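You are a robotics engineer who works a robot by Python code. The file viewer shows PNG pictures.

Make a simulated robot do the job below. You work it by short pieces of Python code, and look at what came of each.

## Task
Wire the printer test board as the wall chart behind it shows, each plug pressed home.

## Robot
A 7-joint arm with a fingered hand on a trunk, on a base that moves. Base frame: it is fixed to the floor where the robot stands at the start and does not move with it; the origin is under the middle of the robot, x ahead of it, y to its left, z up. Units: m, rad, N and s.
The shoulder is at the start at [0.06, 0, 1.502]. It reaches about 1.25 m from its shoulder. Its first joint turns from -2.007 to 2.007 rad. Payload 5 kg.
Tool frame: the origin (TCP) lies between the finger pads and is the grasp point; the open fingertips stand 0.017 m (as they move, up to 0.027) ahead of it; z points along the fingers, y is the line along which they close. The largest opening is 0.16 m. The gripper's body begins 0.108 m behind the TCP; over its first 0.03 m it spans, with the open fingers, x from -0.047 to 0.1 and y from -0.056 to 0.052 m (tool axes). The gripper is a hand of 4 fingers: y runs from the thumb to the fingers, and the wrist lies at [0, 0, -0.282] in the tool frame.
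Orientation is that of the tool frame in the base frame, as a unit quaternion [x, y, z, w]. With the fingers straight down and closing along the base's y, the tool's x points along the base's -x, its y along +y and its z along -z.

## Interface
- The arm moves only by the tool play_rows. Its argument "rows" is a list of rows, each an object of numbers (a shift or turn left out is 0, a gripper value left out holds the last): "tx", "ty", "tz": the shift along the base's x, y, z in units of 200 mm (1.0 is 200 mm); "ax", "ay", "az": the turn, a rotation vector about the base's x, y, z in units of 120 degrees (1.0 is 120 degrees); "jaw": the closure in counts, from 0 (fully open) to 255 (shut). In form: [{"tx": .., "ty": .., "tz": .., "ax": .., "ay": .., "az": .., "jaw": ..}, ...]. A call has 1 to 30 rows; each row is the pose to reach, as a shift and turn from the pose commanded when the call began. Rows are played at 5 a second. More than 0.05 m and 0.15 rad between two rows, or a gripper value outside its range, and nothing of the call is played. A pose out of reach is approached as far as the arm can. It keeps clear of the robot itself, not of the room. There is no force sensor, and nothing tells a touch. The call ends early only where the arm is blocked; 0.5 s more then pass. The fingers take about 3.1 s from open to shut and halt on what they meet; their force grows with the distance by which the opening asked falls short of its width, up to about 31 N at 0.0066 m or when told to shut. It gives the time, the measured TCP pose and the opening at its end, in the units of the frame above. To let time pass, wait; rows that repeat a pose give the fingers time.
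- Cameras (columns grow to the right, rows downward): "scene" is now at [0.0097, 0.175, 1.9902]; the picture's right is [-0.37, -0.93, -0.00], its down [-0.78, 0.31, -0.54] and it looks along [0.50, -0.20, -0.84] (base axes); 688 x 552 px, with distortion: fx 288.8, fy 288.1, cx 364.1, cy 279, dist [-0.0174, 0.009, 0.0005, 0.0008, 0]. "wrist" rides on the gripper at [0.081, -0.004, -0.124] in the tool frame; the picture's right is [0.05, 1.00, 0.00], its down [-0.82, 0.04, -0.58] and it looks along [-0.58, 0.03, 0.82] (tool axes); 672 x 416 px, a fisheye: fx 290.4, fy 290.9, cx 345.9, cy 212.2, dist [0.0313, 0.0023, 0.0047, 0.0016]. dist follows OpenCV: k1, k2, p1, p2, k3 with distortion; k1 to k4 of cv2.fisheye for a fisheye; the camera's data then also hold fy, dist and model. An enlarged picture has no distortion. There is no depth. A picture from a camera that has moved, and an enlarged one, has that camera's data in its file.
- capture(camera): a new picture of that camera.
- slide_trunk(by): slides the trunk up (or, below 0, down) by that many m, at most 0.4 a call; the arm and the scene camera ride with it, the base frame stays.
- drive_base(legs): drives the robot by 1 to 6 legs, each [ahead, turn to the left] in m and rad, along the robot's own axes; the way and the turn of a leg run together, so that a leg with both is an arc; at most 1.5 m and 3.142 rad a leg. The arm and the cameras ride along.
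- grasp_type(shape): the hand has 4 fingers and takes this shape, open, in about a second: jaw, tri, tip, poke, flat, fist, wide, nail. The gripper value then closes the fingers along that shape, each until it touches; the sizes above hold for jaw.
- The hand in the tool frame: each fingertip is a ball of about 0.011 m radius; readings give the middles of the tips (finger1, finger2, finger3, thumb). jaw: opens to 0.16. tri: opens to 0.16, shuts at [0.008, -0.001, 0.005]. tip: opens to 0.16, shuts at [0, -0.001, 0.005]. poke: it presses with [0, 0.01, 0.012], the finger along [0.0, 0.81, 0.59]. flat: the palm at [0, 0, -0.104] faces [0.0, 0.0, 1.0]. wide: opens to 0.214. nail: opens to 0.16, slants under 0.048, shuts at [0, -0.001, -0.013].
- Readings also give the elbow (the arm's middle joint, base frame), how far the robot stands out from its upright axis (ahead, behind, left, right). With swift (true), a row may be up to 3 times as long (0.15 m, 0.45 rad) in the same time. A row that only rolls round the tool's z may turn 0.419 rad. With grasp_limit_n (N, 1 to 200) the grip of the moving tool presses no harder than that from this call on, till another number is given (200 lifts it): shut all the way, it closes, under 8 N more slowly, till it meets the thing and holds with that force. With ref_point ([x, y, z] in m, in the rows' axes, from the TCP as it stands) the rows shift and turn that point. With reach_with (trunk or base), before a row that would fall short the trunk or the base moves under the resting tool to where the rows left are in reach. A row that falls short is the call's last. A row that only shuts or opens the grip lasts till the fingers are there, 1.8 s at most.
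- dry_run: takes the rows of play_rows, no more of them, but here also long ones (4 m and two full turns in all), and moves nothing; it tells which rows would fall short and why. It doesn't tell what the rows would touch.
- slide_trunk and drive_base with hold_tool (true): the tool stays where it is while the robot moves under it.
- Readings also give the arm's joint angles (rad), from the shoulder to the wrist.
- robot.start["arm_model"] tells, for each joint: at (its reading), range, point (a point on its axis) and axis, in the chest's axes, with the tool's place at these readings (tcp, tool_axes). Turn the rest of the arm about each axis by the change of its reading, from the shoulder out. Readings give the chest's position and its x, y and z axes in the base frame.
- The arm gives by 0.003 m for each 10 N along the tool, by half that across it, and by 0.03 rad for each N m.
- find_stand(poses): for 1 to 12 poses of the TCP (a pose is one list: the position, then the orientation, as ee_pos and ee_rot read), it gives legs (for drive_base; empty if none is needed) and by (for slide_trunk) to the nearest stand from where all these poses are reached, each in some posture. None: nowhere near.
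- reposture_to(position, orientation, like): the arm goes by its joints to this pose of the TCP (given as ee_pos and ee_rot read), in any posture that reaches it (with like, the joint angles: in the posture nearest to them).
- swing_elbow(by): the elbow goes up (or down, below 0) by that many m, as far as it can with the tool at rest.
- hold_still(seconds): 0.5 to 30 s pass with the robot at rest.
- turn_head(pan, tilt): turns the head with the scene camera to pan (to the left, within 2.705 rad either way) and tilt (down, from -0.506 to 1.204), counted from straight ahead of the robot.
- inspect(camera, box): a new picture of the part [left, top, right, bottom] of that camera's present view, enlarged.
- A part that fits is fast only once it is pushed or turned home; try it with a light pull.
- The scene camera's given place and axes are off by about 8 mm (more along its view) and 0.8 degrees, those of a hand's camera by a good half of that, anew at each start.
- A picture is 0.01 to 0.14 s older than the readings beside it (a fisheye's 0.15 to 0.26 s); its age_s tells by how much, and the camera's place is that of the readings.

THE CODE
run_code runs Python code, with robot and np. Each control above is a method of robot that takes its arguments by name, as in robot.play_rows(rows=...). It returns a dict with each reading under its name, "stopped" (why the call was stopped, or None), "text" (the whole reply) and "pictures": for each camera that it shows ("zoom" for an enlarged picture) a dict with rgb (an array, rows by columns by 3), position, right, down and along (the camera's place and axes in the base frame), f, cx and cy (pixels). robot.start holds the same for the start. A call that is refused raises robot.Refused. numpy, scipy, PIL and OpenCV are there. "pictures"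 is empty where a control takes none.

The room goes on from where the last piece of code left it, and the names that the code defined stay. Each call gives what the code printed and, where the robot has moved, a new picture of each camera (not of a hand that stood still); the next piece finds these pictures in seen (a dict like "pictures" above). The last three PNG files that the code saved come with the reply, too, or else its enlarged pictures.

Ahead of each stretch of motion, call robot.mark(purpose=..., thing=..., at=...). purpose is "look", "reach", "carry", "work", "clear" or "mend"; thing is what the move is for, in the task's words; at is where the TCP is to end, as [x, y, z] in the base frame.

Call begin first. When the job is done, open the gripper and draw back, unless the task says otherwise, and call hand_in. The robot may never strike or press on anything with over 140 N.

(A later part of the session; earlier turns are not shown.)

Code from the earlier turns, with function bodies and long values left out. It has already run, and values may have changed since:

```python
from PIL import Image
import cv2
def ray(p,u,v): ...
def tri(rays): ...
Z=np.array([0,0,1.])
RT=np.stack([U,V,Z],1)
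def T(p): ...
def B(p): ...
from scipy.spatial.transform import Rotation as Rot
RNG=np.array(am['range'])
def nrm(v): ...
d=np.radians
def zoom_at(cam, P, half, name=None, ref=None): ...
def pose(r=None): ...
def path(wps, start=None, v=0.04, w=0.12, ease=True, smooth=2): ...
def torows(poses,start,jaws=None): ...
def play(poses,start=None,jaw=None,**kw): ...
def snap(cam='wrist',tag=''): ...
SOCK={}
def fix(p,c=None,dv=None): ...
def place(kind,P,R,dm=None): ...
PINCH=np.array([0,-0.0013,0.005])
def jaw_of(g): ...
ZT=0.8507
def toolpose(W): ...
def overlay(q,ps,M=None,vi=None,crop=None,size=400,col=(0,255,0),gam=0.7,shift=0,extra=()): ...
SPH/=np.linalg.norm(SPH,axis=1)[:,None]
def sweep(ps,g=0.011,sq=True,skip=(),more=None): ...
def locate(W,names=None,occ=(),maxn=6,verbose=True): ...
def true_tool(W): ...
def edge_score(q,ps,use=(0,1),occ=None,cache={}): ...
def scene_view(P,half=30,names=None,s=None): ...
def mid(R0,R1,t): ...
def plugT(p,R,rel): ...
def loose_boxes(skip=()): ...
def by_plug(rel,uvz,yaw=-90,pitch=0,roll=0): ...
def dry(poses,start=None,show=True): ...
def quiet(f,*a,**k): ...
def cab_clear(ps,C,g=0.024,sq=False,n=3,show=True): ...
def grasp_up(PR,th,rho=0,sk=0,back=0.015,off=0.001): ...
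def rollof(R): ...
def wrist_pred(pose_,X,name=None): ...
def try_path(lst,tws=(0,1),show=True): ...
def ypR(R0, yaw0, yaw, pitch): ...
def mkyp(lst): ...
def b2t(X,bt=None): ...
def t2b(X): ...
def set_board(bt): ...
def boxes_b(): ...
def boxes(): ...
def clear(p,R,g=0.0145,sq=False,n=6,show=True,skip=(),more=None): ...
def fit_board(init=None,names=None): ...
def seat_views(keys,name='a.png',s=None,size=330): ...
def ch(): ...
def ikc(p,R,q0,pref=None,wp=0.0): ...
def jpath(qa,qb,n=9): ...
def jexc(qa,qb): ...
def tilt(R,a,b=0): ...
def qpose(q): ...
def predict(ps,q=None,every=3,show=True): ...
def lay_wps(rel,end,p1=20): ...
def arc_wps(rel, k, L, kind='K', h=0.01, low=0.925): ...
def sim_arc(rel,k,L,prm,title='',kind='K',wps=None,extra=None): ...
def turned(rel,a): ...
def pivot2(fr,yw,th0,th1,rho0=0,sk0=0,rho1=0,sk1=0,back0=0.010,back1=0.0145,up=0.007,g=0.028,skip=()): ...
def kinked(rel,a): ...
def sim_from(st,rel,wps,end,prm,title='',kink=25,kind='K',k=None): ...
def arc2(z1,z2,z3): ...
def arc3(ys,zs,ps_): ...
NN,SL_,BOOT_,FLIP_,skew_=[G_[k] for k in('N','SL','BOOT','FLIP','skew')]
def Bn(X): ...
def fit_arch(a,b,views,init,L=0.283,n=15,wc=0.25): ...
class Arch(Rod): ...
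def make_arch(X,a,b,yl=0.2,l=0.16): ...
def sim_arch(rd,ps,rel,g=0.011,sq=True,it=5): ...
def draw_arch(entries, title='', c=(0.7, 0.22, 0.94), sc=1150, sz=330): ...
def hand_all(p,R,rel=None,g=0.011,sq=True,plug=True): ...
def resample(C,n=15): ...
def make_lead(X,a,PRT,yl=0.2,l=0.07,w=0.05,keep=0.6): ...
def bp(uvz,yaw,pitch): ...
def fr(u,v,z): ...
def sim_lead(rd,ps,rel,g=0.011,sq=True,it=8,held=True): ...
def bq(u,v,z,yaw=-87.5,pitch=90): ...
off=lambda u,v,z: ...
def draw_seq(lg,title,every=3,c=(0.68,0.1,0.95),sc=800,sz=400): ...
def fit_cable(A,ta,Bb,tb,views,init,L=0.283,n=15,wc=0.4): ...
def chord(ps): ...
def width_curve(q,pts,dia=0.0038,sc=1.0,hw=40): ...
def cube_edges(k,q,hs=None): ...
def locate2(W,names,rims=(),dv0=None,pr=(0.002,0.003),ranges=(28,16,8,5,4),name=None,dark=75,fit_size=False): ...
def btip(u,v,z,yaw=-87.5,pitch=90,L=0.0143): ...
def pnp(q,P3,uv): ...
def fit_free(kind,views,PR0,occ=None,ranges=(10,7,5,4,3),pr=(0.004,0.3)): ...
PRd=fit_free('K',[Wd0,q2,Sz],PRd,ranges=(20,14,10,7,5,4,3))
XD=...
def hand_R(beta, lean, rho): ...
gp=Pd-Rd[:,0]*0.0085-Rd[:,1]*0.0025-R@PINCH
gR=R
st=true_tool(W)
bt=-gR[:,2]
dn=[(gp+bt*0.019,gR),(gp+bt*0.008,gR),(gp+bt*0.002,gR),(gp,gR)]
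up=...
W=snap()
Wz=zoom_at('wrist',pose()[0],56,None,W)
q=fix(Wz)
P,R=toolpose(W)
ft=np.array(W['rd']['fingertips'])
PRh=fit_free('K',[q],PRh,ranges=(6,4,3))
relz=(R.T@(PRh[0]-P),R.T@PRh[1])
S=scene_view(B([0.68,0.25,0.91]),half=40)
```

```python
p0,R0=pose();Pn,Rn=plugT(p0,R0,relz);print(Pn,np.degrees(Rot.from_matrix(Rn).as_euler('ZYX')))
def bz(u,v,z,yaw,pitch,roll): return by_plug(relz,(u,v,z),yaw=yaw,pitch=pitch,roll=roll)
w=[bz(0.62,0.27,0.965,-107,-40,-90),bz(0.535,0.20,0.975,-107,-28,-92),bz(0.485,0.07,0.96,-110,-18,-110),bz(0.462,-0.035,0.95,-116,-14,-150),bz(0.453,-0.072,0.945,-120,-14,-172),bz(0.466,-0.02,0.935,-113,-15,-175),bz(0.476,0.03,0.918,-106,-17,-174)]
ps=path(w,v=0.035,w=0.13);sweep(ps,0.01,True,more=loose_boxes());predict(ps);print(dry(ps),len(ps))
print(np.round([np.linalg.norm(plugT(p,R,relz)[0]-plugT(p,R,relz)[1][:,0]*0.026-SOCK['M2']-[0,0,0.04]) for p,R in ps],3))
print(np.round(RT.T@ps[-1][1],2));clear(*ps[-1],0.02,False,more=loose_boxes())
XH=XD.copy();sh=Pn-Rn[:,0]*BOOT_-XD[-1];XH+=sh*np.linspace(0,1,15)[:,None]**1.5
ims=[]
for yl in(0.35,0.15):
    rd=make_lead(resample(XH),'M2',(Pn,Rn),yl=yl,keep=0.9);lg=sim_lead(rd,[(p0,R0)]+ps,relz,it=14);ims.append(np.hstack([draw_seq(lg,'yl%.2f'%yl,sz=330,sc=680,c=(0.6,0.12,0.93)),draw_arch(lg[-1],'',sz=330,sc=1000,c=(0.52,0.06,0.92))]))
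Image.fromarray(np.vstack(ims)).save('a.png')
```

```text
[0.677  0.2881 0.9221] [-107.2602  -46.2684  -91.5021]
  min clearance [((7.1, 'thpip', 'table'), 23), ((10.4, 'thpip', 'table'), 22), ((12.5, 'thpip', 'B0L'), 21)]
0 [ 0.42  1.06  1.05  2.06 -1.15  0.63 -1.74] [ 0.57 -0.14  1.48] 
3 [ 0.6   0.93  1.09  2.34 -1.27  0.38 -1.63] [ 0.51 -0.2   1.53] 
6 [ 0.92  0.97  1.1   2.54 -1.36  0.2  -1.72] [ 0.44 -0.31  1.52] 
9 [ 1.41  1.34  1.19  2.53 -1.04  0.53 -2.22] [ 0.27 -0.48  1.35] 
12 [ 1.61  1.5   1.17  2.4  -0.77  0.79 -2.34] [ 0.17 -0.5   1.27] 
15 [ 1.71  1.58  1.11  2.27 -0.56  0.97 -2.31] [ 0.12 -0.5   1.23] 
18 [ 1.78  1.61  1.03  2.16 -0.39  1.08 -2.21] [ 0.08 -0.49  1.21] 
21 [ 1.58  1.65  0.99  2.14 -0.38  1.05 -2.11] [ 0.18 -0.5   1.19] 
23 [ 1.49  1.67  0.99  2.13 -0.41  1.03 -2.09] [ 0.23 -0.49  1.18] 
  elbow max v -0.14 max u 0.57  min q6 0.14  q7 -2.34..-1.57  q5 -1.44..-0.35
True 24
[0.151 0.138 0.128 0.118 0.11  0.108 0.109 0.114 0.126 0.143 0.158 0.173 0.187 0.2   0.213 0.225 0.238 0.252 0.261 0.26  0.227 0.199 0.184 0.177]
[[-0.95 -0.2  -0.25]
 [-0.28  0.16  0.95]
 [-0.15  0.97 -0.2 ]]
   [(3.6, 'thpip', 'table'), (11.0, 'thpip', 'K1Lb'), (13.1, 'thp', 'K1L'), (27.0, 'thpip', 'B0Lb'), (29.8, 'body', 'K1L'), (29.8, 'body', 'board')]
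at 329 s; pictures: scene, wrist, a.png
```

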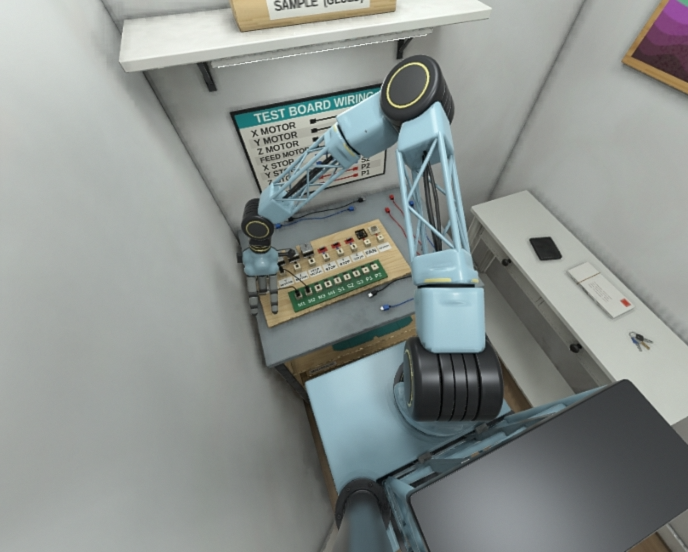

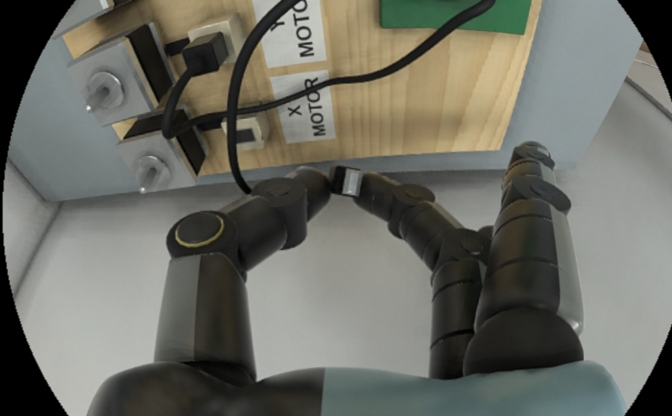

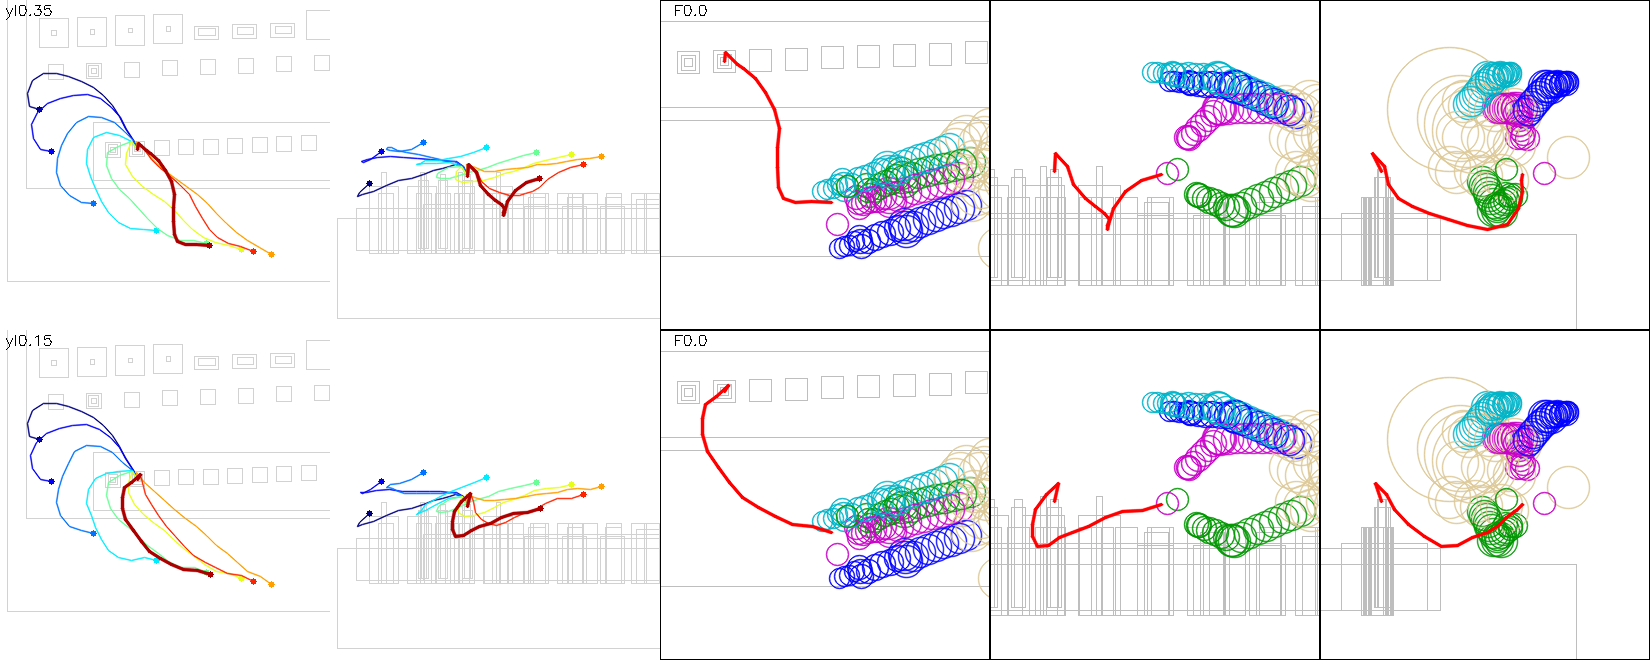

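```python
tail=[bz(0.458,-0.07,0.945,-114,-12,-176),bz(0.468,-0.02,0.937,-110,-12,-178),bz(0.477,0.03,0.925,-105,-13,-177)]
for nm_,hd in {'a':[bz(0.62,0.27,0.965,-95,-45,-95),bz(0.535,0.20,0.975,-88,-35,-112),bz(0.485,0.08,0.965,-95,-22,-140),bz(0.465,-0.02,0.952,-107,-14,-165)],
 'b':[bz(0.62,0.27,0.965,-100,-48,-100),bz(0.535,0.20,0.975,-95,-42,-125),bz(0.485,0.08,0.965,-100,-28,-150),bz(0.465,-0.02,0.952,-108,-16,-170)],
 'c':[bz(0.62,0.27,0.965,-90,-45,-90),bz(0.535,0.20,0.975,-75,-35,-95),bz(0.485,0.08,0.965,-85,-22,-120),bz(0.465,-0.02,0.952,-103,-14,-155)]}.items():
    ps=path(hd+tail,v=0.035,w=0.13);print(nm_,len(ps));sweep(ps,0.01,True,more=loose_boxes());predict(ps,show=False)
    if nm_=='a': psa=ps
```

```text
a 22
  min clearance [((9.5, 'thpip', 'table'), 21), ((11.8, 'thpip', 'table'), 20), ((12.6, 'thpip', 'B0L'), 18)]
  elbow max v -0.15 max u 0.58  min q6 0.68  q7 -2.26..-1.79  q5 -1.12..-0.28
b 20
  min clearance [((9.5, 'thpip', 'table'), 19), ((11.8, 'thpip', 'table'), 18), ((12.9, 'thpip', 'B0L'), 16)]
  elbow max v -0.14 max u 0.58  min q6 0.68  q7 -2.18..-1.77  q5 -1.11..-0.31
c 25
  min clearance [((9.5, 'thpip', 'table'), 24), ((11.9, 'thpip', 'table'), 23), ((13.4, 'thpip', 'B0L'), 21)]
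  elbow max v -0.14 max u 0.58  min q6 0.68  q7 -2.50..-1.81  q5 -1.13..-0.21
at 329 s; pictures: none, as the robot has not moved
```

```python
ps=psa;print(np.round([np.linalg.norm(plugT(p,R,relz)[0]-plugT(p,R,relz)[1][:,0]*0.026-SOCK['M2']-[0,0,0.04]) for p,R in ps],3))
robot.mark(purpose='mend',thing='lay the X MOTOR lead free plug flat on the front strip',at=list(ps[-1][0]))
if dry(ps): play(ps,None,255)
W=snap();Wz=zoom_at('wrist',pose()[0],56,None,W);q=fix(Wz);P,R=toolpose(W)
PRh=fit_free('K',[q],(P+R@relz[0],R@relz[1]),ranges=(12,8,6,4,3));rz2=(R.T@(PRh[0]-P),R.T@PRh[1]);ft=np.array(W['rd']['fingertips']);print('tips in plug',np.round((ft[[3,1]]-rz2[0])@rz2[1]*1000,1))
S=scene_view(B([0.55,0.10,0.90]),half=48)
Image.fromarray(np.hstack([overlay(q,place('K',*PRh),size=548),S['rgb']])).save('a.png');seat_views(['M1','M2','YM'],name='b.png')
```

```text
[0.15  0.137 0.128 0.119 0.112 0.112 0.114 0.119 0.126 0.136 0.148 0.162 0.175 0.19  0.206 0.224 0.25  0.258 0.227 0.199 0.182 0.176]
t 334.3 stop None uvz [0.4873 0.0365 0.9266] gap 0.0093 q [1.461, 1.67, 0.967, 2.096, -0.307, 1.068, -2.166] elbow [ 0.24 -0.49  1.18] chest z 1.2543
 err mm [1.3 1.7 1.8] rot [-0.0019  0.0013  0.002 ]
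front [0.4783 0.0309 0.9277] axis [-0.25 -0.95  0.2 ] y [-0.97  0.24 -0.09] z [ 0.04 -0.21 -0.98] sd [0.06 0.14 0.01] rms 0.70 low 0.9167
tips in plug [[-13.8  -7.2  16.5]
 [ -8.8  -3.6 -16. ]]
scene ['XM', 'ZM', 'FM', 'XS', 'YS', 'ZS', 'FAN', 'HEAT', 'M3', 'M4', 'S1', 'S2', 'S3', 'P1'] [-0.02 -0.03 -0.01  0.17  0.24  0.2 ]
at 334 s; pictures: scene, wrist, a.png, b.png
```

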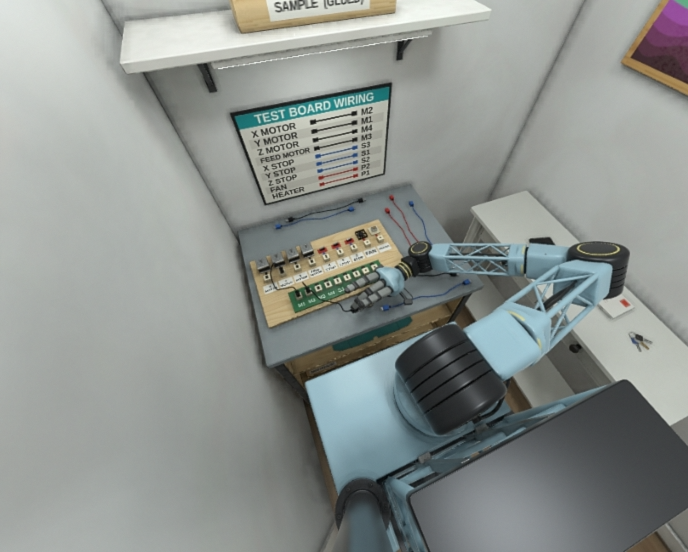

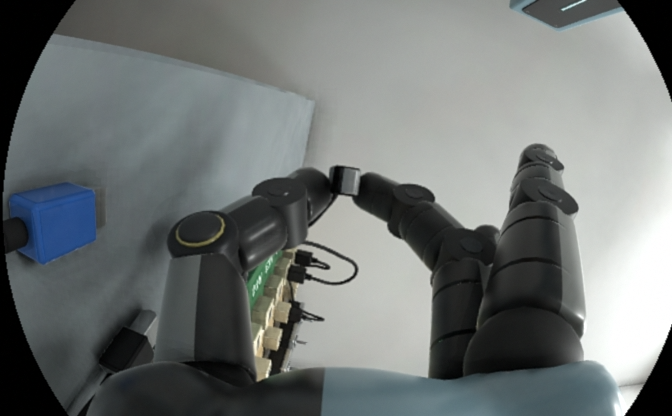

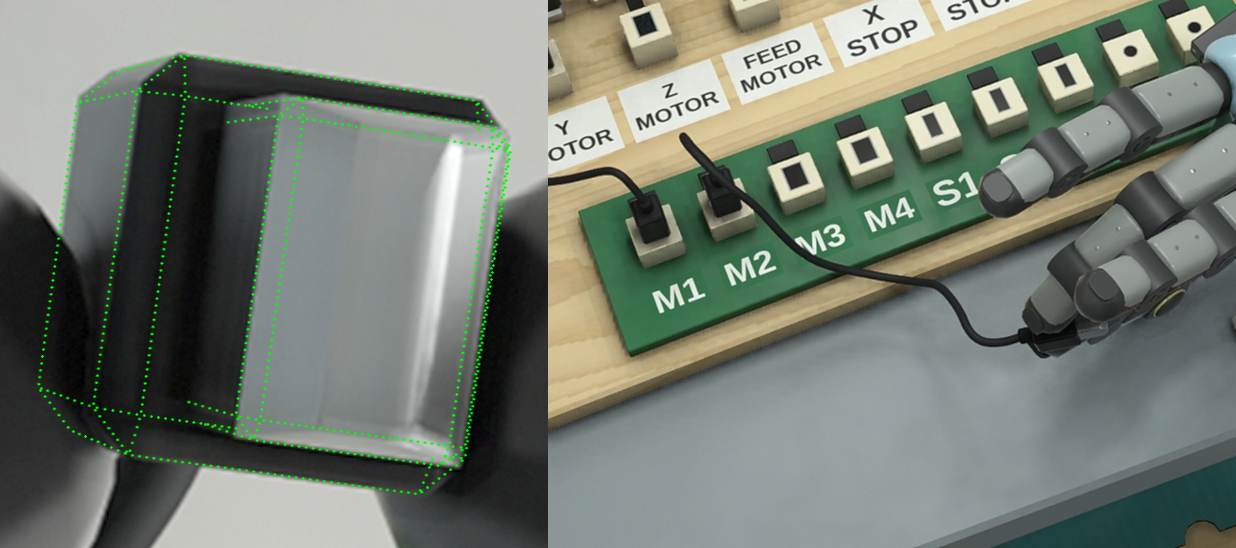

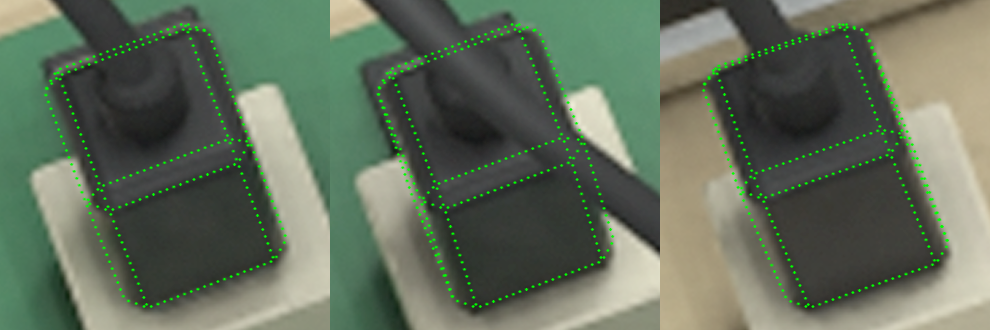

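```python
p0,R0=pose();c0=p0+R0@PINCH
def tilt(a,dz,du=0,dv=0,back=0):
    R=Rot.from_rotvec(R0[:,0]*d(a)).as_matrix()@R0;return c0+B([du,dv,dz])-R@PINCH-R[:,2]*back,R
for a in(20,-20): print(a,np.round(T(tilt(a,0)[1][:,2]),2))
sg=1 if tilt(20,0)[1][2,2]<R0[2,2] else -1
ps=[tilt(0,0,-0.002),tilt(0,0,-0.004),tilt(sg*7,-0.006,-0.005),tilt(sg*14,-0.014,-0.005),tilt(sg*21,-0.022,-0.005),tilt(sg*28,-0.031,-0.005),tilt(sg*32,-0.035,-0.005,-0.004),tilt(sg*35,-0.035,-0.005,-0.018),tilt(sg*38,-0.033,-0.005,-0.036),tilt(sg*42,-0.02,-0.005,-0.055),tilt(sg*48,0.0,-0.005,-0.065),tilt(sg*53,0.02,-0.004,-0.068),tilt(sg*55,0.026,-0.004,-0.068)]
print([clear(p,R,0.028,False,show=False,more=loose_boxes())[0] for p,R in ps]);predict(ps,show=False);print(dry(ps))
```

```text
20 [-0.19  0.87 -0.45]
-20 [-0.3   0.93  0.22]
[(5.0, 'thpip', 'table'), (5.0, 'thpip', 'table'), (6.7, 'thpip', 'table'), (7.0, 'thpip', 'table'), (7.8, 'thpip', 'table'), (8.1, 'thpip', 'table'), (6.6, 'thtip', 'table'), (7.5, 'thtip', 'table'), (10.5, 'thtip', 'table'), (20.7, 'thdip', 'B0L'), (36.8, 'thtip', 'B0L'), (57.3, 'thtip', 'B0L'), (63.8, 'thtip', 'B0L')]
  elbow max v -0.37 max u 0.30  min q6 0.38  q7 -2.17..-1.78  q5 -0.60..-0.31
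True
at 334 s; pictures: scene, wrist
```

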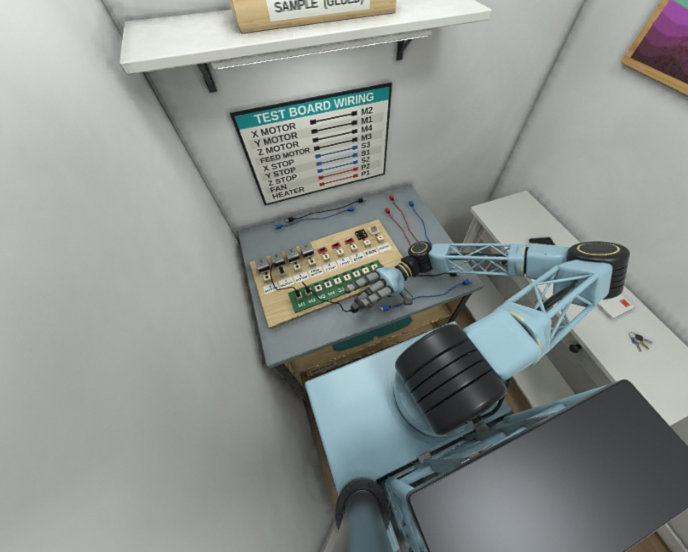

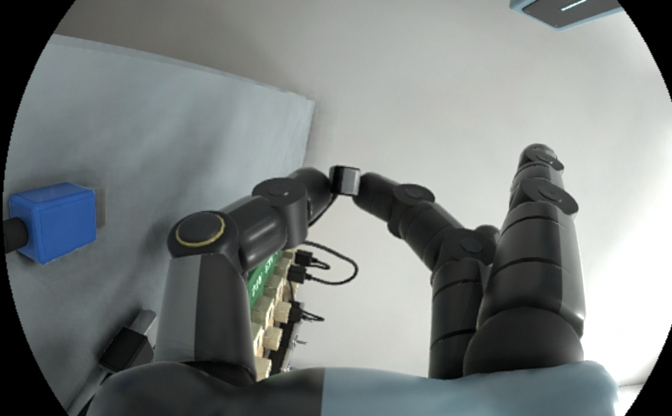

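```python
ps=ps[:11]+[ps[10]]
robot.mark(purpose='mend',thing='let the X MOTOR lead plug down on the front strip',at=list(ps[-1][0]))
play(ps,None,[jaw_of(0.024)]*2+[jaw_of(0.028)]*(len(ps)-2))
W=snap();S=scene_view(B([0.53,0.08,0.88]),half=40);Image.fromarray(S['rgb']).save('a.png')
Wz=zoom_at('wrist',B([0.478,0.04,0.87]),60,None,W);Image.fromarray(Wz['rgb']).save('b.png')
```

```text
t 337.3 stop None uvz [ 0.48   -0.0256  0.9291] gap 0.0266 q [1.384, 1.038, 0.955, 2.457, -0.67, 0.48, -1.789] elbow [ 0.27 -0.43  1.48] chest z 1.254
 err mm [-1.   0.1 -0.4] rot [ 0.0084 -0.0016  0.0021]
scene ['XM', 'ZM', 'FM', 'XS', 'YS', 'ZS', 'FAN', 'HEAT', 'M4', 'S1', 'S2', 'S3', 'P1', 'P2'] [-0.06  0.02 -0.23  0.15  0.14 -0.12]
at 337 s; pictures: scene, wrist, a.png, b.png
```

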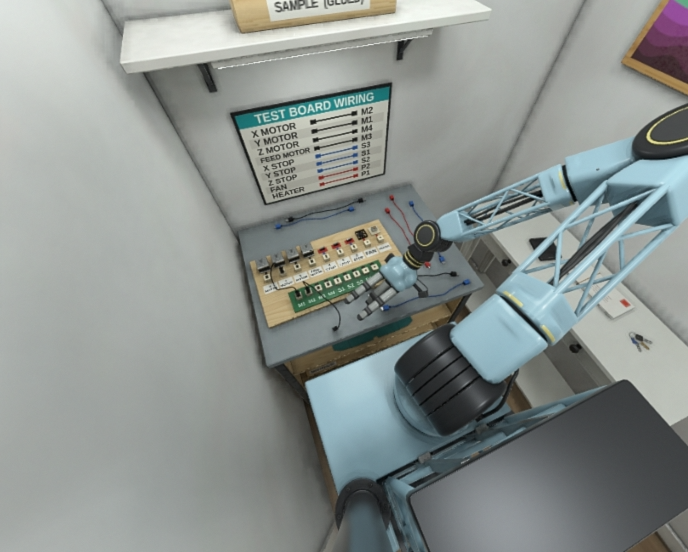

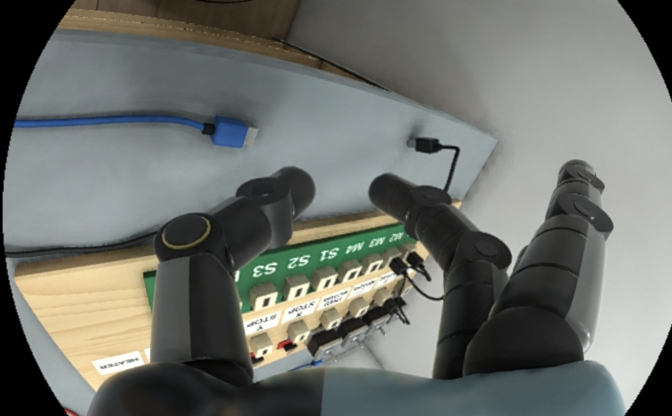

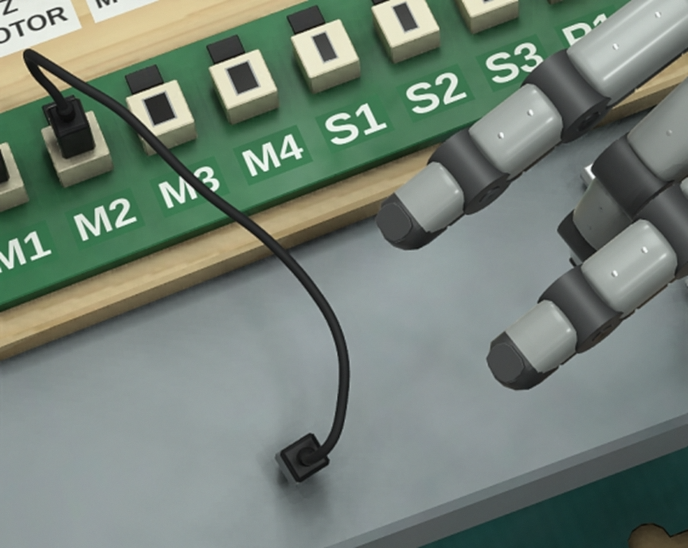

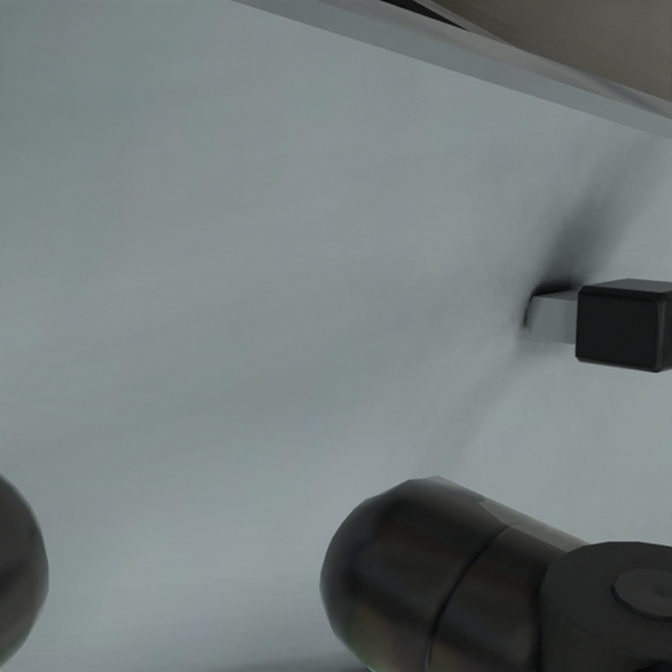

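```python
locate(W,['S1','S2','S3','M4','M3','P1'])
Wf=fix(W,None,W['dv']);c,er=tri([ray(Wf,427,145),ray(S,303,460)]);print(T(c),er)
Wz=zoom_at('wrist',c,34,None,W);q=fix(Wz,None,W['dv']);Sz=scene_view(c,half=9)
Image.fromarray(np.hstack([(255*(Wz['rgb']/255.)**0.6).astype(np.uint8),cv2.copyMakeBorder((255*(Sz['rgb']/255.)**0.6).astype(np.uint8),0,672-Sz['rgb'].shape[0],0,0,0)])).save('a.png')
```

```text
cam  S1:18/0.08 S2:23/0.08 S3:17/0.05 M4:20/0.08 M3:15/0.01 dv [ 2.08 -2.66 -0.5   2.58  4.48  0.72] sd [0.51 0.5  0.43]
[0.4641 0.1201 0.8726] [0.0007071365267439179, 0.0007071365267440014]
scene ['XM', 'ZM', 'FM', 'XS', 'YS', 'ZS', 'FAN', 'HEAT', 'M4', 'S1', 'S2', 'S3', 'P1', 'P2'] [-0.06  0.03 -0.22  0.15  0.14 -0.11]
at 337 s; pictures: a.png
```

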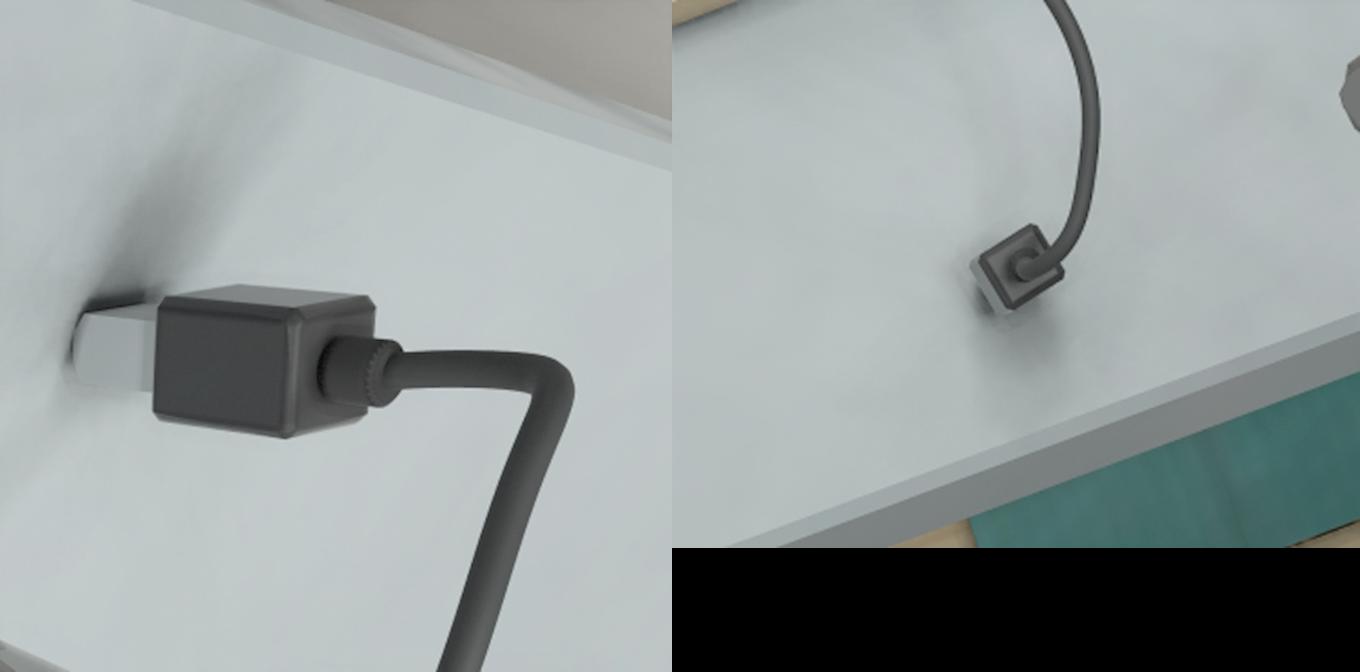

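```python
tip,e1=tri([ray(q,72,345),ray(Sz,1000-672,283)]);top,e2=tri([ray(q,385,372),ray(Sz,1030-672,268)]);print(T(tip),T(top),e1,e2,np.linalg.norm(tip-top))
a=nrm(tip-top);outs=[];ims=[]
for az in(-77,13):
    y=B([np.cos(d(az)),np.sin(d(az)),0]);y=nrm(y-a*(a@y));PR0=(top+a*BOOT_,np.stack([a,y,np.cross(a,y)],1))
    PRs=fit_free('K',[q,Sz],PR0,ranges=(20,14,10,7,5,4,3));sc=[edge_score(v,place('K',*PRs),(0,1),None) for v in(q,Sz)];print(az,sc);outs.append(PRs)
    ims.append(np.hstack([overlay(v,place('K',*PRs),size=420) for v in(q,Sz)]))
Image.fromarray(np.vstack(ims)).save('a.png');print(RNG)
```

```text
[0.4748 0.1232 0.8468] [0.4577 0.1185 0.8878] [9.013155239611763e-05, 9.013155239596368e-05] [0.0004148657182555968, 0.0004148657182553988] 0.044664505482015227
front [0.4674 0.1201 0.8636] axis [ 0.38  0.04 -0.93] y [ 0.2  -0.98  0.04] z [-0.9  -0.2  -0.38] sd [0.03 0.08 0.05] rms 0.79 low 0.8512
-77 [np.float64(914.6609198187386), np.float64(235.25059711857)]
front [0.4679 0.1183 0.8644] axis [ 0.46 -0.06 -0.89] y [0.88 0.12 0.45] z [ 0.08 -0.99  0.11] sd [0.04 0.07 0.05] rms 0.83 low 0.8512
13 [np.float64(754.4994874554791), np.float64(196.4664137866025)]
[[-1.9548  1.9548]
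 [-0.3142  2.7053]
 [-2.5656  2.5656]
 [ 0.0349  2.5656]
 [-2.8623  2.8623]
 [-2.0071  2.0071]
 [-3.002   3.002 ]]
at 337 s; pictures: a.png
```

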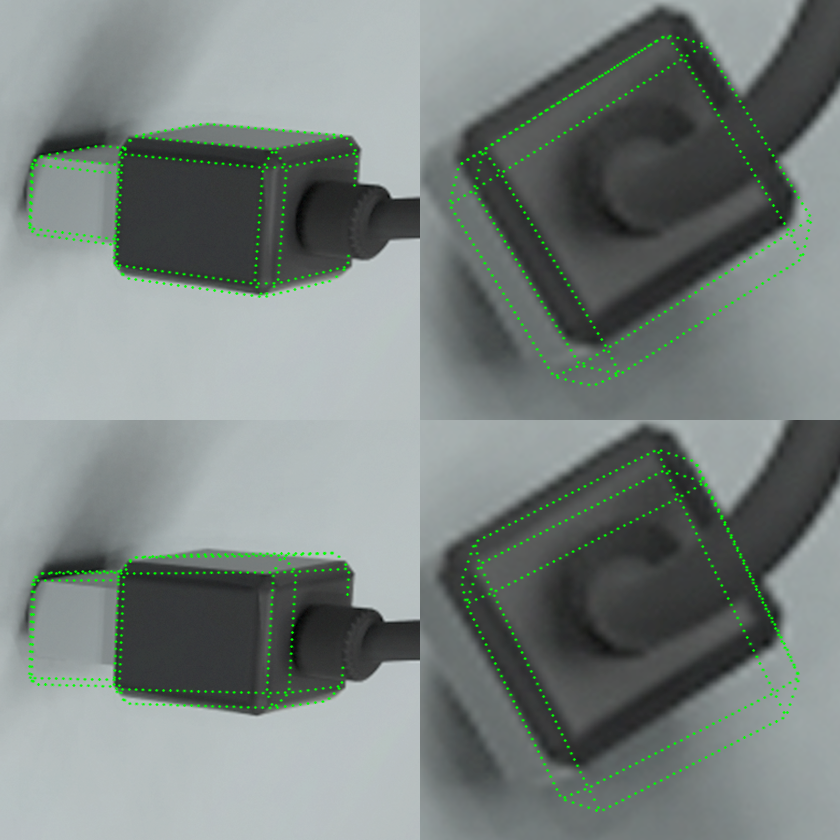

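```python
PRs=outs[0];PRs=(PRs[0]+B([0.001,0.0005,0]),PRs[1]);print(T(PRs[0]),np.round(RT.T@PRs[1],2))
p0,R0=pose()
for th in(-22,-12,-5,0,5,10,15,25):
    gp,gR=grasp_up(PRs,d(th),0,0,back=0.014,off=0);ps=path([(gp-gR[:,2]*0.09+B([0,-0.04,0.01]),mid(R0,gR,0.7)),(gp-gR[:,2]*0.05,gR),(gp,gR)])
    print(th,'wrist',np.round(T(gp-gR[:,2]*0.282),3),'cam dir',np.round(T(gR[:,0]),2),clear(gp,gR,0.026,show=False)[0]);qq=predict(ps,show=False);print('   ',np.round(qq,2),robot.dry_run(rows=torows(ps,(p0,R0)))['text'].split('\n')[0][:230])
```

```text
[0.4684 0.1206 0.8636] [[ 0.38  0.2  -0.9 ]
 [ 0.04 -0.98 -0.2 ]
 [-0.93  0.04 -0.38]]
-22 wrist [0.46  0.132 1.163] cam dir [-0.98 -0.2  -0.  ] (13.1, 'f2tip', 'table')
  elbow max v 0.33 max u 0.40  min q6 0.14  q7 -3.00..-1.65  q5 -0.66..1.74
    [-1.07  0.83 -0.7   2.57  1.74  0.47 -3.  ] would fall short: row 2, 3, 4, 5, 6, 7, 8, 9 (row 2: joint 4 at its end (1 is at the shoulder); short by 0.01 m and 0.035 rad; the last pose is in reach with the trunk moved by 0.05 m; with reach_with the robot looks for a place f
-12 wrist [0.411 0.122 1.159] cam dir [-0.96 -0.21 -0.18] (13.1, 'f2tip', 'table')
  elbow max v 0.43 max u 0.39  min q6 0.25  q7 -3.00..-1.73  q5 -0.67..1.90
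    [-1.34  1.06 -0.95  2.57  1.9   0.74 -3.  ] would fall short: row 2, 3, 4, 5, 6, 7, 8, 9 (row 2: joint 4 at its end (1 is at the shoulder); short by 0.021 m and 0.07 rad; the last pose is in reach with the trunk moved by 0.15 m; with reach_with the robot looks for a place f
-5 wrist [0.378 0.115 1.15 ] cam dir [-0.93 -0.21 -0.3 ] (13.2, 'f2tip', 'table')
  elbow max v 0.46 max u 0.40  min q6 0.19  q7 -3.00..-1.74  q5 -0.68..2.02
    [-1.43  1.17 -1.    2.57  2.02  0.81 -3.  ] would fall short: row 2, 3, 4, 5, 6, 7, 8, 9, 10 (row 2: joint 4 at its end (1 is at the shoulder); short by 0.02 m and 0.07 rad; the last pose is in reach with the trunk moved by 0.15 m; with reach_with the robot looks for a plac
0 wrist [0.355 0.11  1.142] cam dir [-0.9  -0.2  -0.38] (13.2, 'f2tip', 'table')
  elbow max v 0.49 max u 0.40  min q6 0.27  q7 -3.00..-1.75  q5 -0.68..2.10
    [-1.53  1.3  -1.05  2.57  2.1   0.9  -2.94] would fall short: row 2, 3, 4, 5, 6, 7, 8, 9, 10 (row 2: joint 4 at its end (1 is at the shoulder); short by 0.023 m and 0.07 rad; the last pose is in reach with the trunk moved by 0.2 m; with reach_with the robot looks for a plac
5 wrist [0.332 0.104 1.132] cam dir [-0.87 -0.2  -0.46] (13.2, 'f2tip', 'table')
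  elbow max v 0.09 max u 0.60  min q6 -1.03  q7 -3.00..-1.75  q5 -0.69..1.32
    [ 0.24  1.07  0.81  2.57  0.97 -1.03 -2.47] would fall short: row 2, 3, 4, 5, 6, 7, 8, 9, 10 (row 2: joint 4 at its end (1 is at the shoulder); short by 0.025 m and 0.087 rad; the last pose is in reach with the trunk moved by 0.2 m; with reach_with the robot looks for a pla
10 wrist [0.311 0.1   1.119] cam dir [-0.82 -0.19 -0.53] (13.3, 'f2tip', 'table')
  elbow max v 0.04 max u 0.61  min q6 -1.14  q7 -3.00..-1.75  q5 -0.69..1.28
    [ 0.11  1.1   0.73  2.57  0.88 -1.14 -2.3 ] would fall short: row 2, 3, 4, 5, 6, 7, 8, 9, 10 (row 2: joint 4 at its end (1 is at the shoulder); short by 0.026 m and 0.087 rad; the last pose is in reach with the trunk moved by 0.2 m; with reach_with the robot looks for a pla
15 wrist [0.291 0.095 1.105] cam dir [-0.77 -0.19 -0.6 ] (13.3, 'f2tip', 'table')
  elbow max v 0.14 max u 0.60  min q6 -1.23  q7 -3.00..-1.76  q5 -0.70..1.30
    [-0.2   1.1   0.52  2.57  0.8  -1.23 -1.97] would fall short: row 2, 3, 4, 5, 6, 7, 8, 9, 10, 11 (row 2: joint 4 at its end (1 is at the shoulder); short by 0.023 m and 0.07 rad; the last pose is in reach with the trunk moved by 0.2 m; with reach_with the robot looks for a 
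25 wrist [0.255 0.086 1.071] cam dir [-0.66 -0.17 -0.73] (13.4, 'f2tip', 'table')
  elbow max v -0.25 max u 0.48  min q6 -2.01  q7 -3.00..-1.77  q5 -0.97..0.51
    [ 0.73  2.1   0.59  2.57 -0.42 -2.01 -3.  ] would fall short: row 2, 3, 4, 5, 6, 7, 8, 9, 10, 11, 12 (row 2: joint 4 at its end (1 is at the shoulder); short by 0.021 m and 0.07 rad; the last pose is in reach with the trunk moved by 0.15 m; with reach_with the robot looks f
at 337 s; pictures: scene, wrist
```

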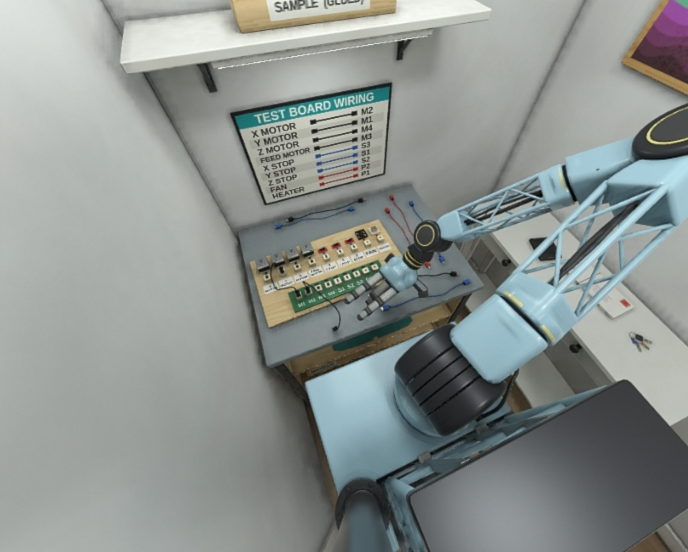

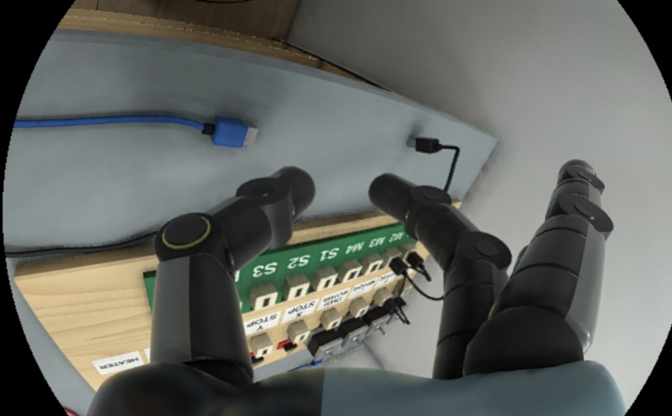

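```python
Xs=fit_cable(SOCK['M2']+[0,0,0.026],[0,0,1],T(PRs[0]-PRs[1][:,0]*BOOT_),T(PRs[1][:,0]),[(S,[(60,98),(40,72),(28,55),(60,72),(110,102),(160,150),(220,205),(275,248),(320,305),(343,365),(342,410),(330,448)]),(q,[(480,368),(550,375),(552,410),(515,500),(485,580),(460,660)]),(Wf,[(415,287),(428,296),(443,298)])],
 [SOCK['M2']+[0,0,0.026],(0.628,0.168,0.94),(0.61,0.16,0.965),(0.58,0.135,0.945),(0.54,0.10,0.91),(0.49,0.095,0.905),(0.46,0.105,0.905),T(PRs[0]-PRs[1][:,0]*BOOT_)]);print(np.round(Xs,3))
for th,sk in((-35,0),(-40,0),(-35,5),(-35,-5)):
    gp,gR=grasp_up(PRs,d(th),0,d(sk),back=0.0135,off=0);ps=path([(gp+Z*0.075+B([0.01,-0.07,0]),mid(R0,gR,0.6)),(gp-gR[:,2]*0.065,gR),(gp-gR[:,2]*0.028,gR)]);al=ps+[(gp,gR)]
    print(th,sk,'wrist',np.round(T(gp-gR[:,2]*0.282),3),clear(gp,gR,0.026,show=False)[:2]);qq=predict(al,show=False);print('   ',np.round(qq,2),dry(al));cab_clear(al,Xs[:-1],0.028)
```

```text
cost 11.9
[[0.623 0.161 0.913]
 [0.626 0.164 0.933]
 [0.624 0.168 0.953]
 [0.611 0.164 0.968]
 [0.594 0.154 0.973]
 [0.577 0.143 0.971]
 [0.561 0.134 0.963]
 [0.546 0.125 0.953]
 [0.531 0.115 0.945]
 [0.515 0.104 0.938]
 [0.497 0.098 0.931]
 [0.478 0.097 0.924]
 [0.46  0.103 0.916]
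 [0.45  0.117 0.906]
 [0.459 0.12  0.888]]
-35 0 wrist [0.523 0.145 1.156] [(12.7, 'f2tip', 'table'), (14.4, 'thtip', 'table')]
  elbow max v 0.02 max u 0.51  min q6 0.32  q7 -1.74..-0.61  q5 -0.83..-0.65
    [-0.01  0.72  0.38  2.44 -0.83  0.35 -0.61] True
  cable [(np.float64(-10.5), 8, 'thd', [0.481, 0.097, 0.925]), (np.float64(-4.5), 9, 'thd', [0.475, 0.098, 0.922]), (np.float64(-0.6), 7, 'thtip', [0.487, 0.097, 0.927])]
-40 0 wrist [0.547 0.15  1.149] [(12.7, 'f2tip', 'table'), (14.4, 'thtip', 'table')]
  elbow max v -0.01 max u 0.53  min q6 0.39  q7 -1.74..-0.67  q5 -0.78..-0.64
    [ 0.1   0.78  0.49  2.39 -0.78  0.5  -0.67] True
  cable [(np.float64(-11.8), 8, 'thd', [0.484, 0.097, 0.926]), (np.float64(-4.0), 9, 'thdip', [0.481, 0.097, 0.925]), (np.float64(-3.0), 7, 'thtip', [0.493, 0.098, 0.93])]
-35 5 wrist [0.528 0.125 1.156] [(12.4, 'thtip', 'table'), (14.7, 'f2tip', 'table')]
  elbow max v -0.01 max u 0.52  min q6 0.33  q7 -1.73..-0.72  q5 -0.81..-0.64
    [ 0.09  0.74  0.44  2.45 -0.81  0.33 -0.72] True
  cable [(np.float64(-7.8), 7, 'thd', [0.484, 0.097, 0.926]), (np.float64(-3.0), 6, 'thtip', [0.487, 0.097, 0.927]), (np.float64(-0.6), 8, 'thd', [0.478, 0.097, 0.924])]
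-35 -5 wrist [0.52  0.165 1.154] [(10.7, 'f2tip', 'table'), (11.8, 'f3tip', 'table')]
  elbow max v 0.05 max u 0.51  min q6 0.30  q7 -1.73..-0.50  q5 -0.84..-0.65
    [-0.1   0.72  0.34  2.43 -0.84  0.39 -0.5 ] True
  cable [(np.float64(-9.8), 8, 'thtip', [0.475, 0.098, 0.922]), (np.float64(-8.3), 9, 'thdip', [0.484, 0.097, 0.926]), (np.float64(3.7), 7, 'thtip', [0.487, 0.097, 0.927])]
at 337 s; pictures: scene, wrist
```

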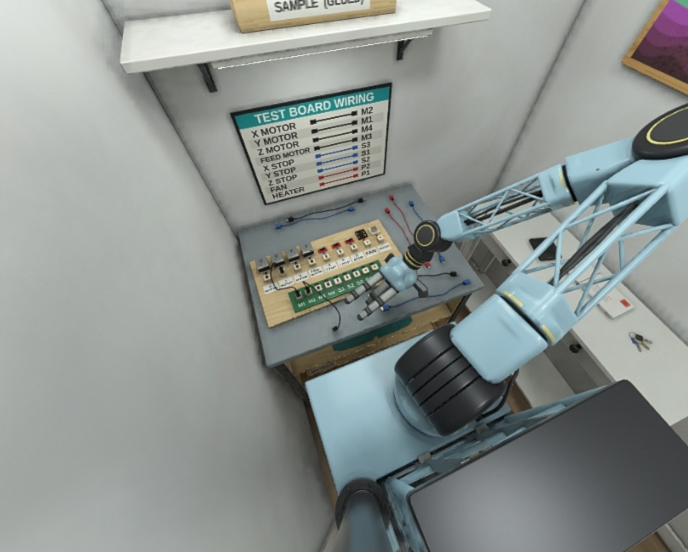

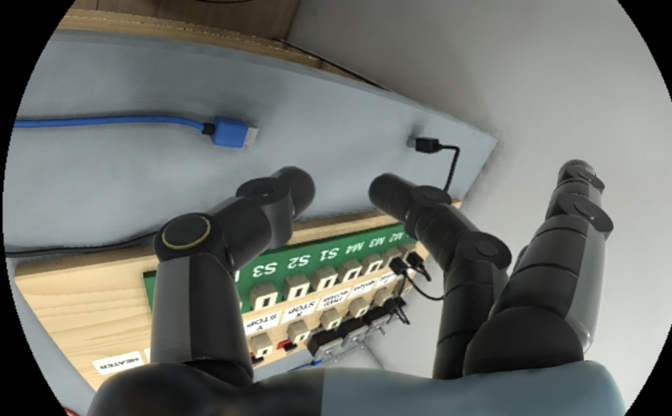

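```python
gp,gR=grasp_up(PRs,d(-39),0,d(2),back=0.0135,off=0)
ps=path([(gp+Z*0.085+B([0.012,-0.07,0]),mid(R0,gR,0.6)),(gp-gR[:,2]*0.075+B([0,-0.004,0]),gR),(gp-gR[:,2]*0.04+B([0,-0.002,0]),gR),(gp-gR[:,2]*0.010,gR)]);ps+=[ps[-1]]
cab_clear(ps,Xs[:-1],0.068);cab_clear([(gp,gR)],Xs[:-2],0.014);sweep(ps,0.068,False,more=loose_boxes());predict(ps,show=False)
robot.mark(purpose='reach',thing='X MOTOR lead free plug',at=list(gp))
if dry(ps): play(ps,None,[jaw_of(0.068)]*(len(ps)-3)+[jaw_of(0.058),jaw_of(0.048),jaw_of(0.042)])
W=snap();locate(W)
Wz=zoom_at('wrist',PRs[0]+Z*0.005,56,None,W);q4=fix(Wz,None,W['dv']);Image.fromarray(overlay(q4,place('K',*PRs),size=600,crop=300)).save('a.png')
```

```text
cable [(np.float64(6.4), 7, 'thtip', [0.487, 0.097, 0.927]), (np.float64(15.7), 8, 'thd', [0.478, 0.097, 0.924]), (np.float64(16.1), 6, 'thtip', [0.496, 0.098, 0.931])]
  cable [(np.float64(7.6), 0, 'thm', [0.482, 0.097, 0.925])]
  min clearance [((22.9, 'f2tip', 'table'), 9), ((22.9, 'f2tip', 'table'), 10), ((33.7, 'f2tip', 'table'), 8)]
  elbow max v -0.03 max u 0.52  min q6 0.40  q7 -1.73..-0.70  q5 -0.78..-0.62
t 340.6 stop None uvz [0.4668 0.1217 0.8904] gap 0.0423 q [0.41, 0.923, 0.838, 2.398, -1.093, 0.721, -0.421] elbow [ 0.55 -0.14  1.53] chest z 1.2538
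 err mm [-0.5 -0.7 -0. ] rot [-0.0067  0.     -0.001 ]
cam  P1:20/0.06 P2:8/0.11 dv [ 0.36 -0.59 -0.44  0.32 -1.06  0.07] sd [0.67 0.56 0.7 ]
at 341 s; pictures: scene, wrist, a.png
```

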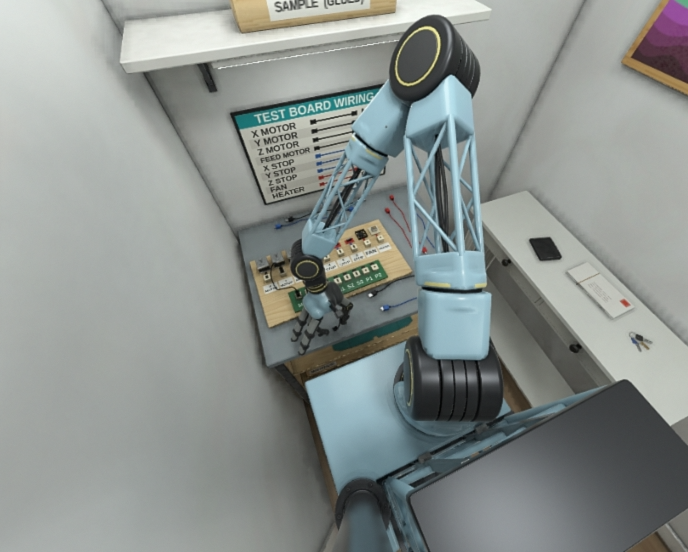

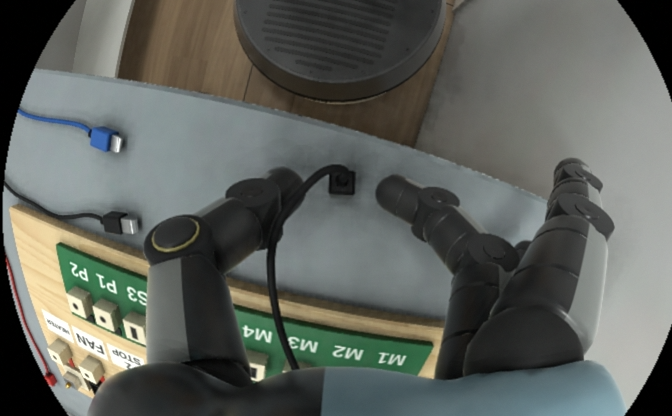

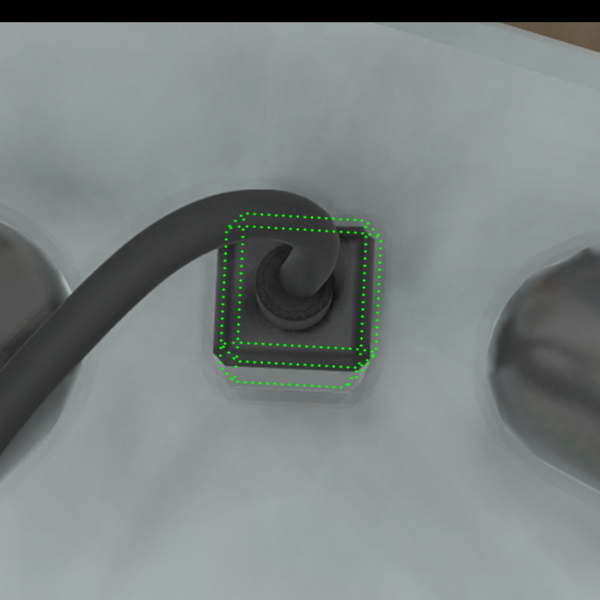

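```python
mm=np.linalg.norm(PRs[0]+Z*0.02-q4['position'])/q4['f'];PRs2=(PRs[0]+(q4['right']*-8+q4['down']*9)*mm,PRs[1]);sh=PRs2[0]-PRs[0];sh-=PRs[1][:,0]*(sh[2]/PRs[1][2,0]);PRs2=(PRs[0]+sh,PRs[1]);print(T(sh))
gp,gR=grasp_up(PRs2,d(-39),0,d(2),back=0.0135,off=0);st=true_tool(W)
dr=-gR[:,0].copy();dr[2]=0;dr=nrm(dr);L=0.0135+0.0143
hh=lambda f:max(L*np.cos(f)+0.0025*abs(np.sin(f)),(L-0.0025)*np.cos(f)+0.00405*abs(np.sin(f)))
f0=d(-22);c0=gp+gR@PINCH;print('pinch height',c0[2]-ZT,hh(f0));drag=[]
for f in np.linspace(f0,d(47),8)[1:]:
    drag.append((gp+dr*(L*(np.sin(f)-np.sin(f0))*1.06+0.0008)+Z*(hh(f)-hh(f0)-0.0012),gR))
ps=[((st[0]+gp)/2,gR),(gp,gR),(gp,gR),(gp,gR),(gp,gR)]+[(gp-Z*0.0012+dr*0.001,gR)]+drag+[drag[-1],(drag[-1][0]+Z*0.004,gR),(drag[-1][0]+Z*0.012,gR)]
sweep(ps[4:],0.012,True);print(dry(ps,st))
robot.mark(purpose='mend',thing='swivel the X MOTOR lead plug in the pinch',at=list(ps[-1][0]))
play(ps,st,[jaw_of(0.034),jaw_of(0.026),jaw_of(0.022)]+[255]*(len(ps)-3),grasp_limit_n=5)
W=snap();Wz=zoom_at('wrist',pose()[0],56,None,W);Image.fromarray((255*(Wz['rgb']/255.)**0.7).astype(np.uint8)).save('a.png')
```

```text
[ 0.0011 -0.0005  0.    ]
pinch height 0.025355762482616062 0.02671222764049647
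  min clearance [((-1.5, 'f3tip', 'table'), 8), ((-1.5, 'f3tip', 'table'), 9), ((1.4, 'f3tip', 'table'), 7)]
True
t 345.6 stop None uvz [0.4993 0.1299 0.8845] gap 0.0088 q [0.41, 0.955, 0.843, 2.325, -1.07, 0.754, -0.475] elbow [ 0.55 -0.14  1.51] chest z 1.2518
 err mm [ 1.2  1.5 -1.2] rot [ 0.003  -0.0063 -0.0001]
at 346 s; pictures: scene, wrist, a.png
```

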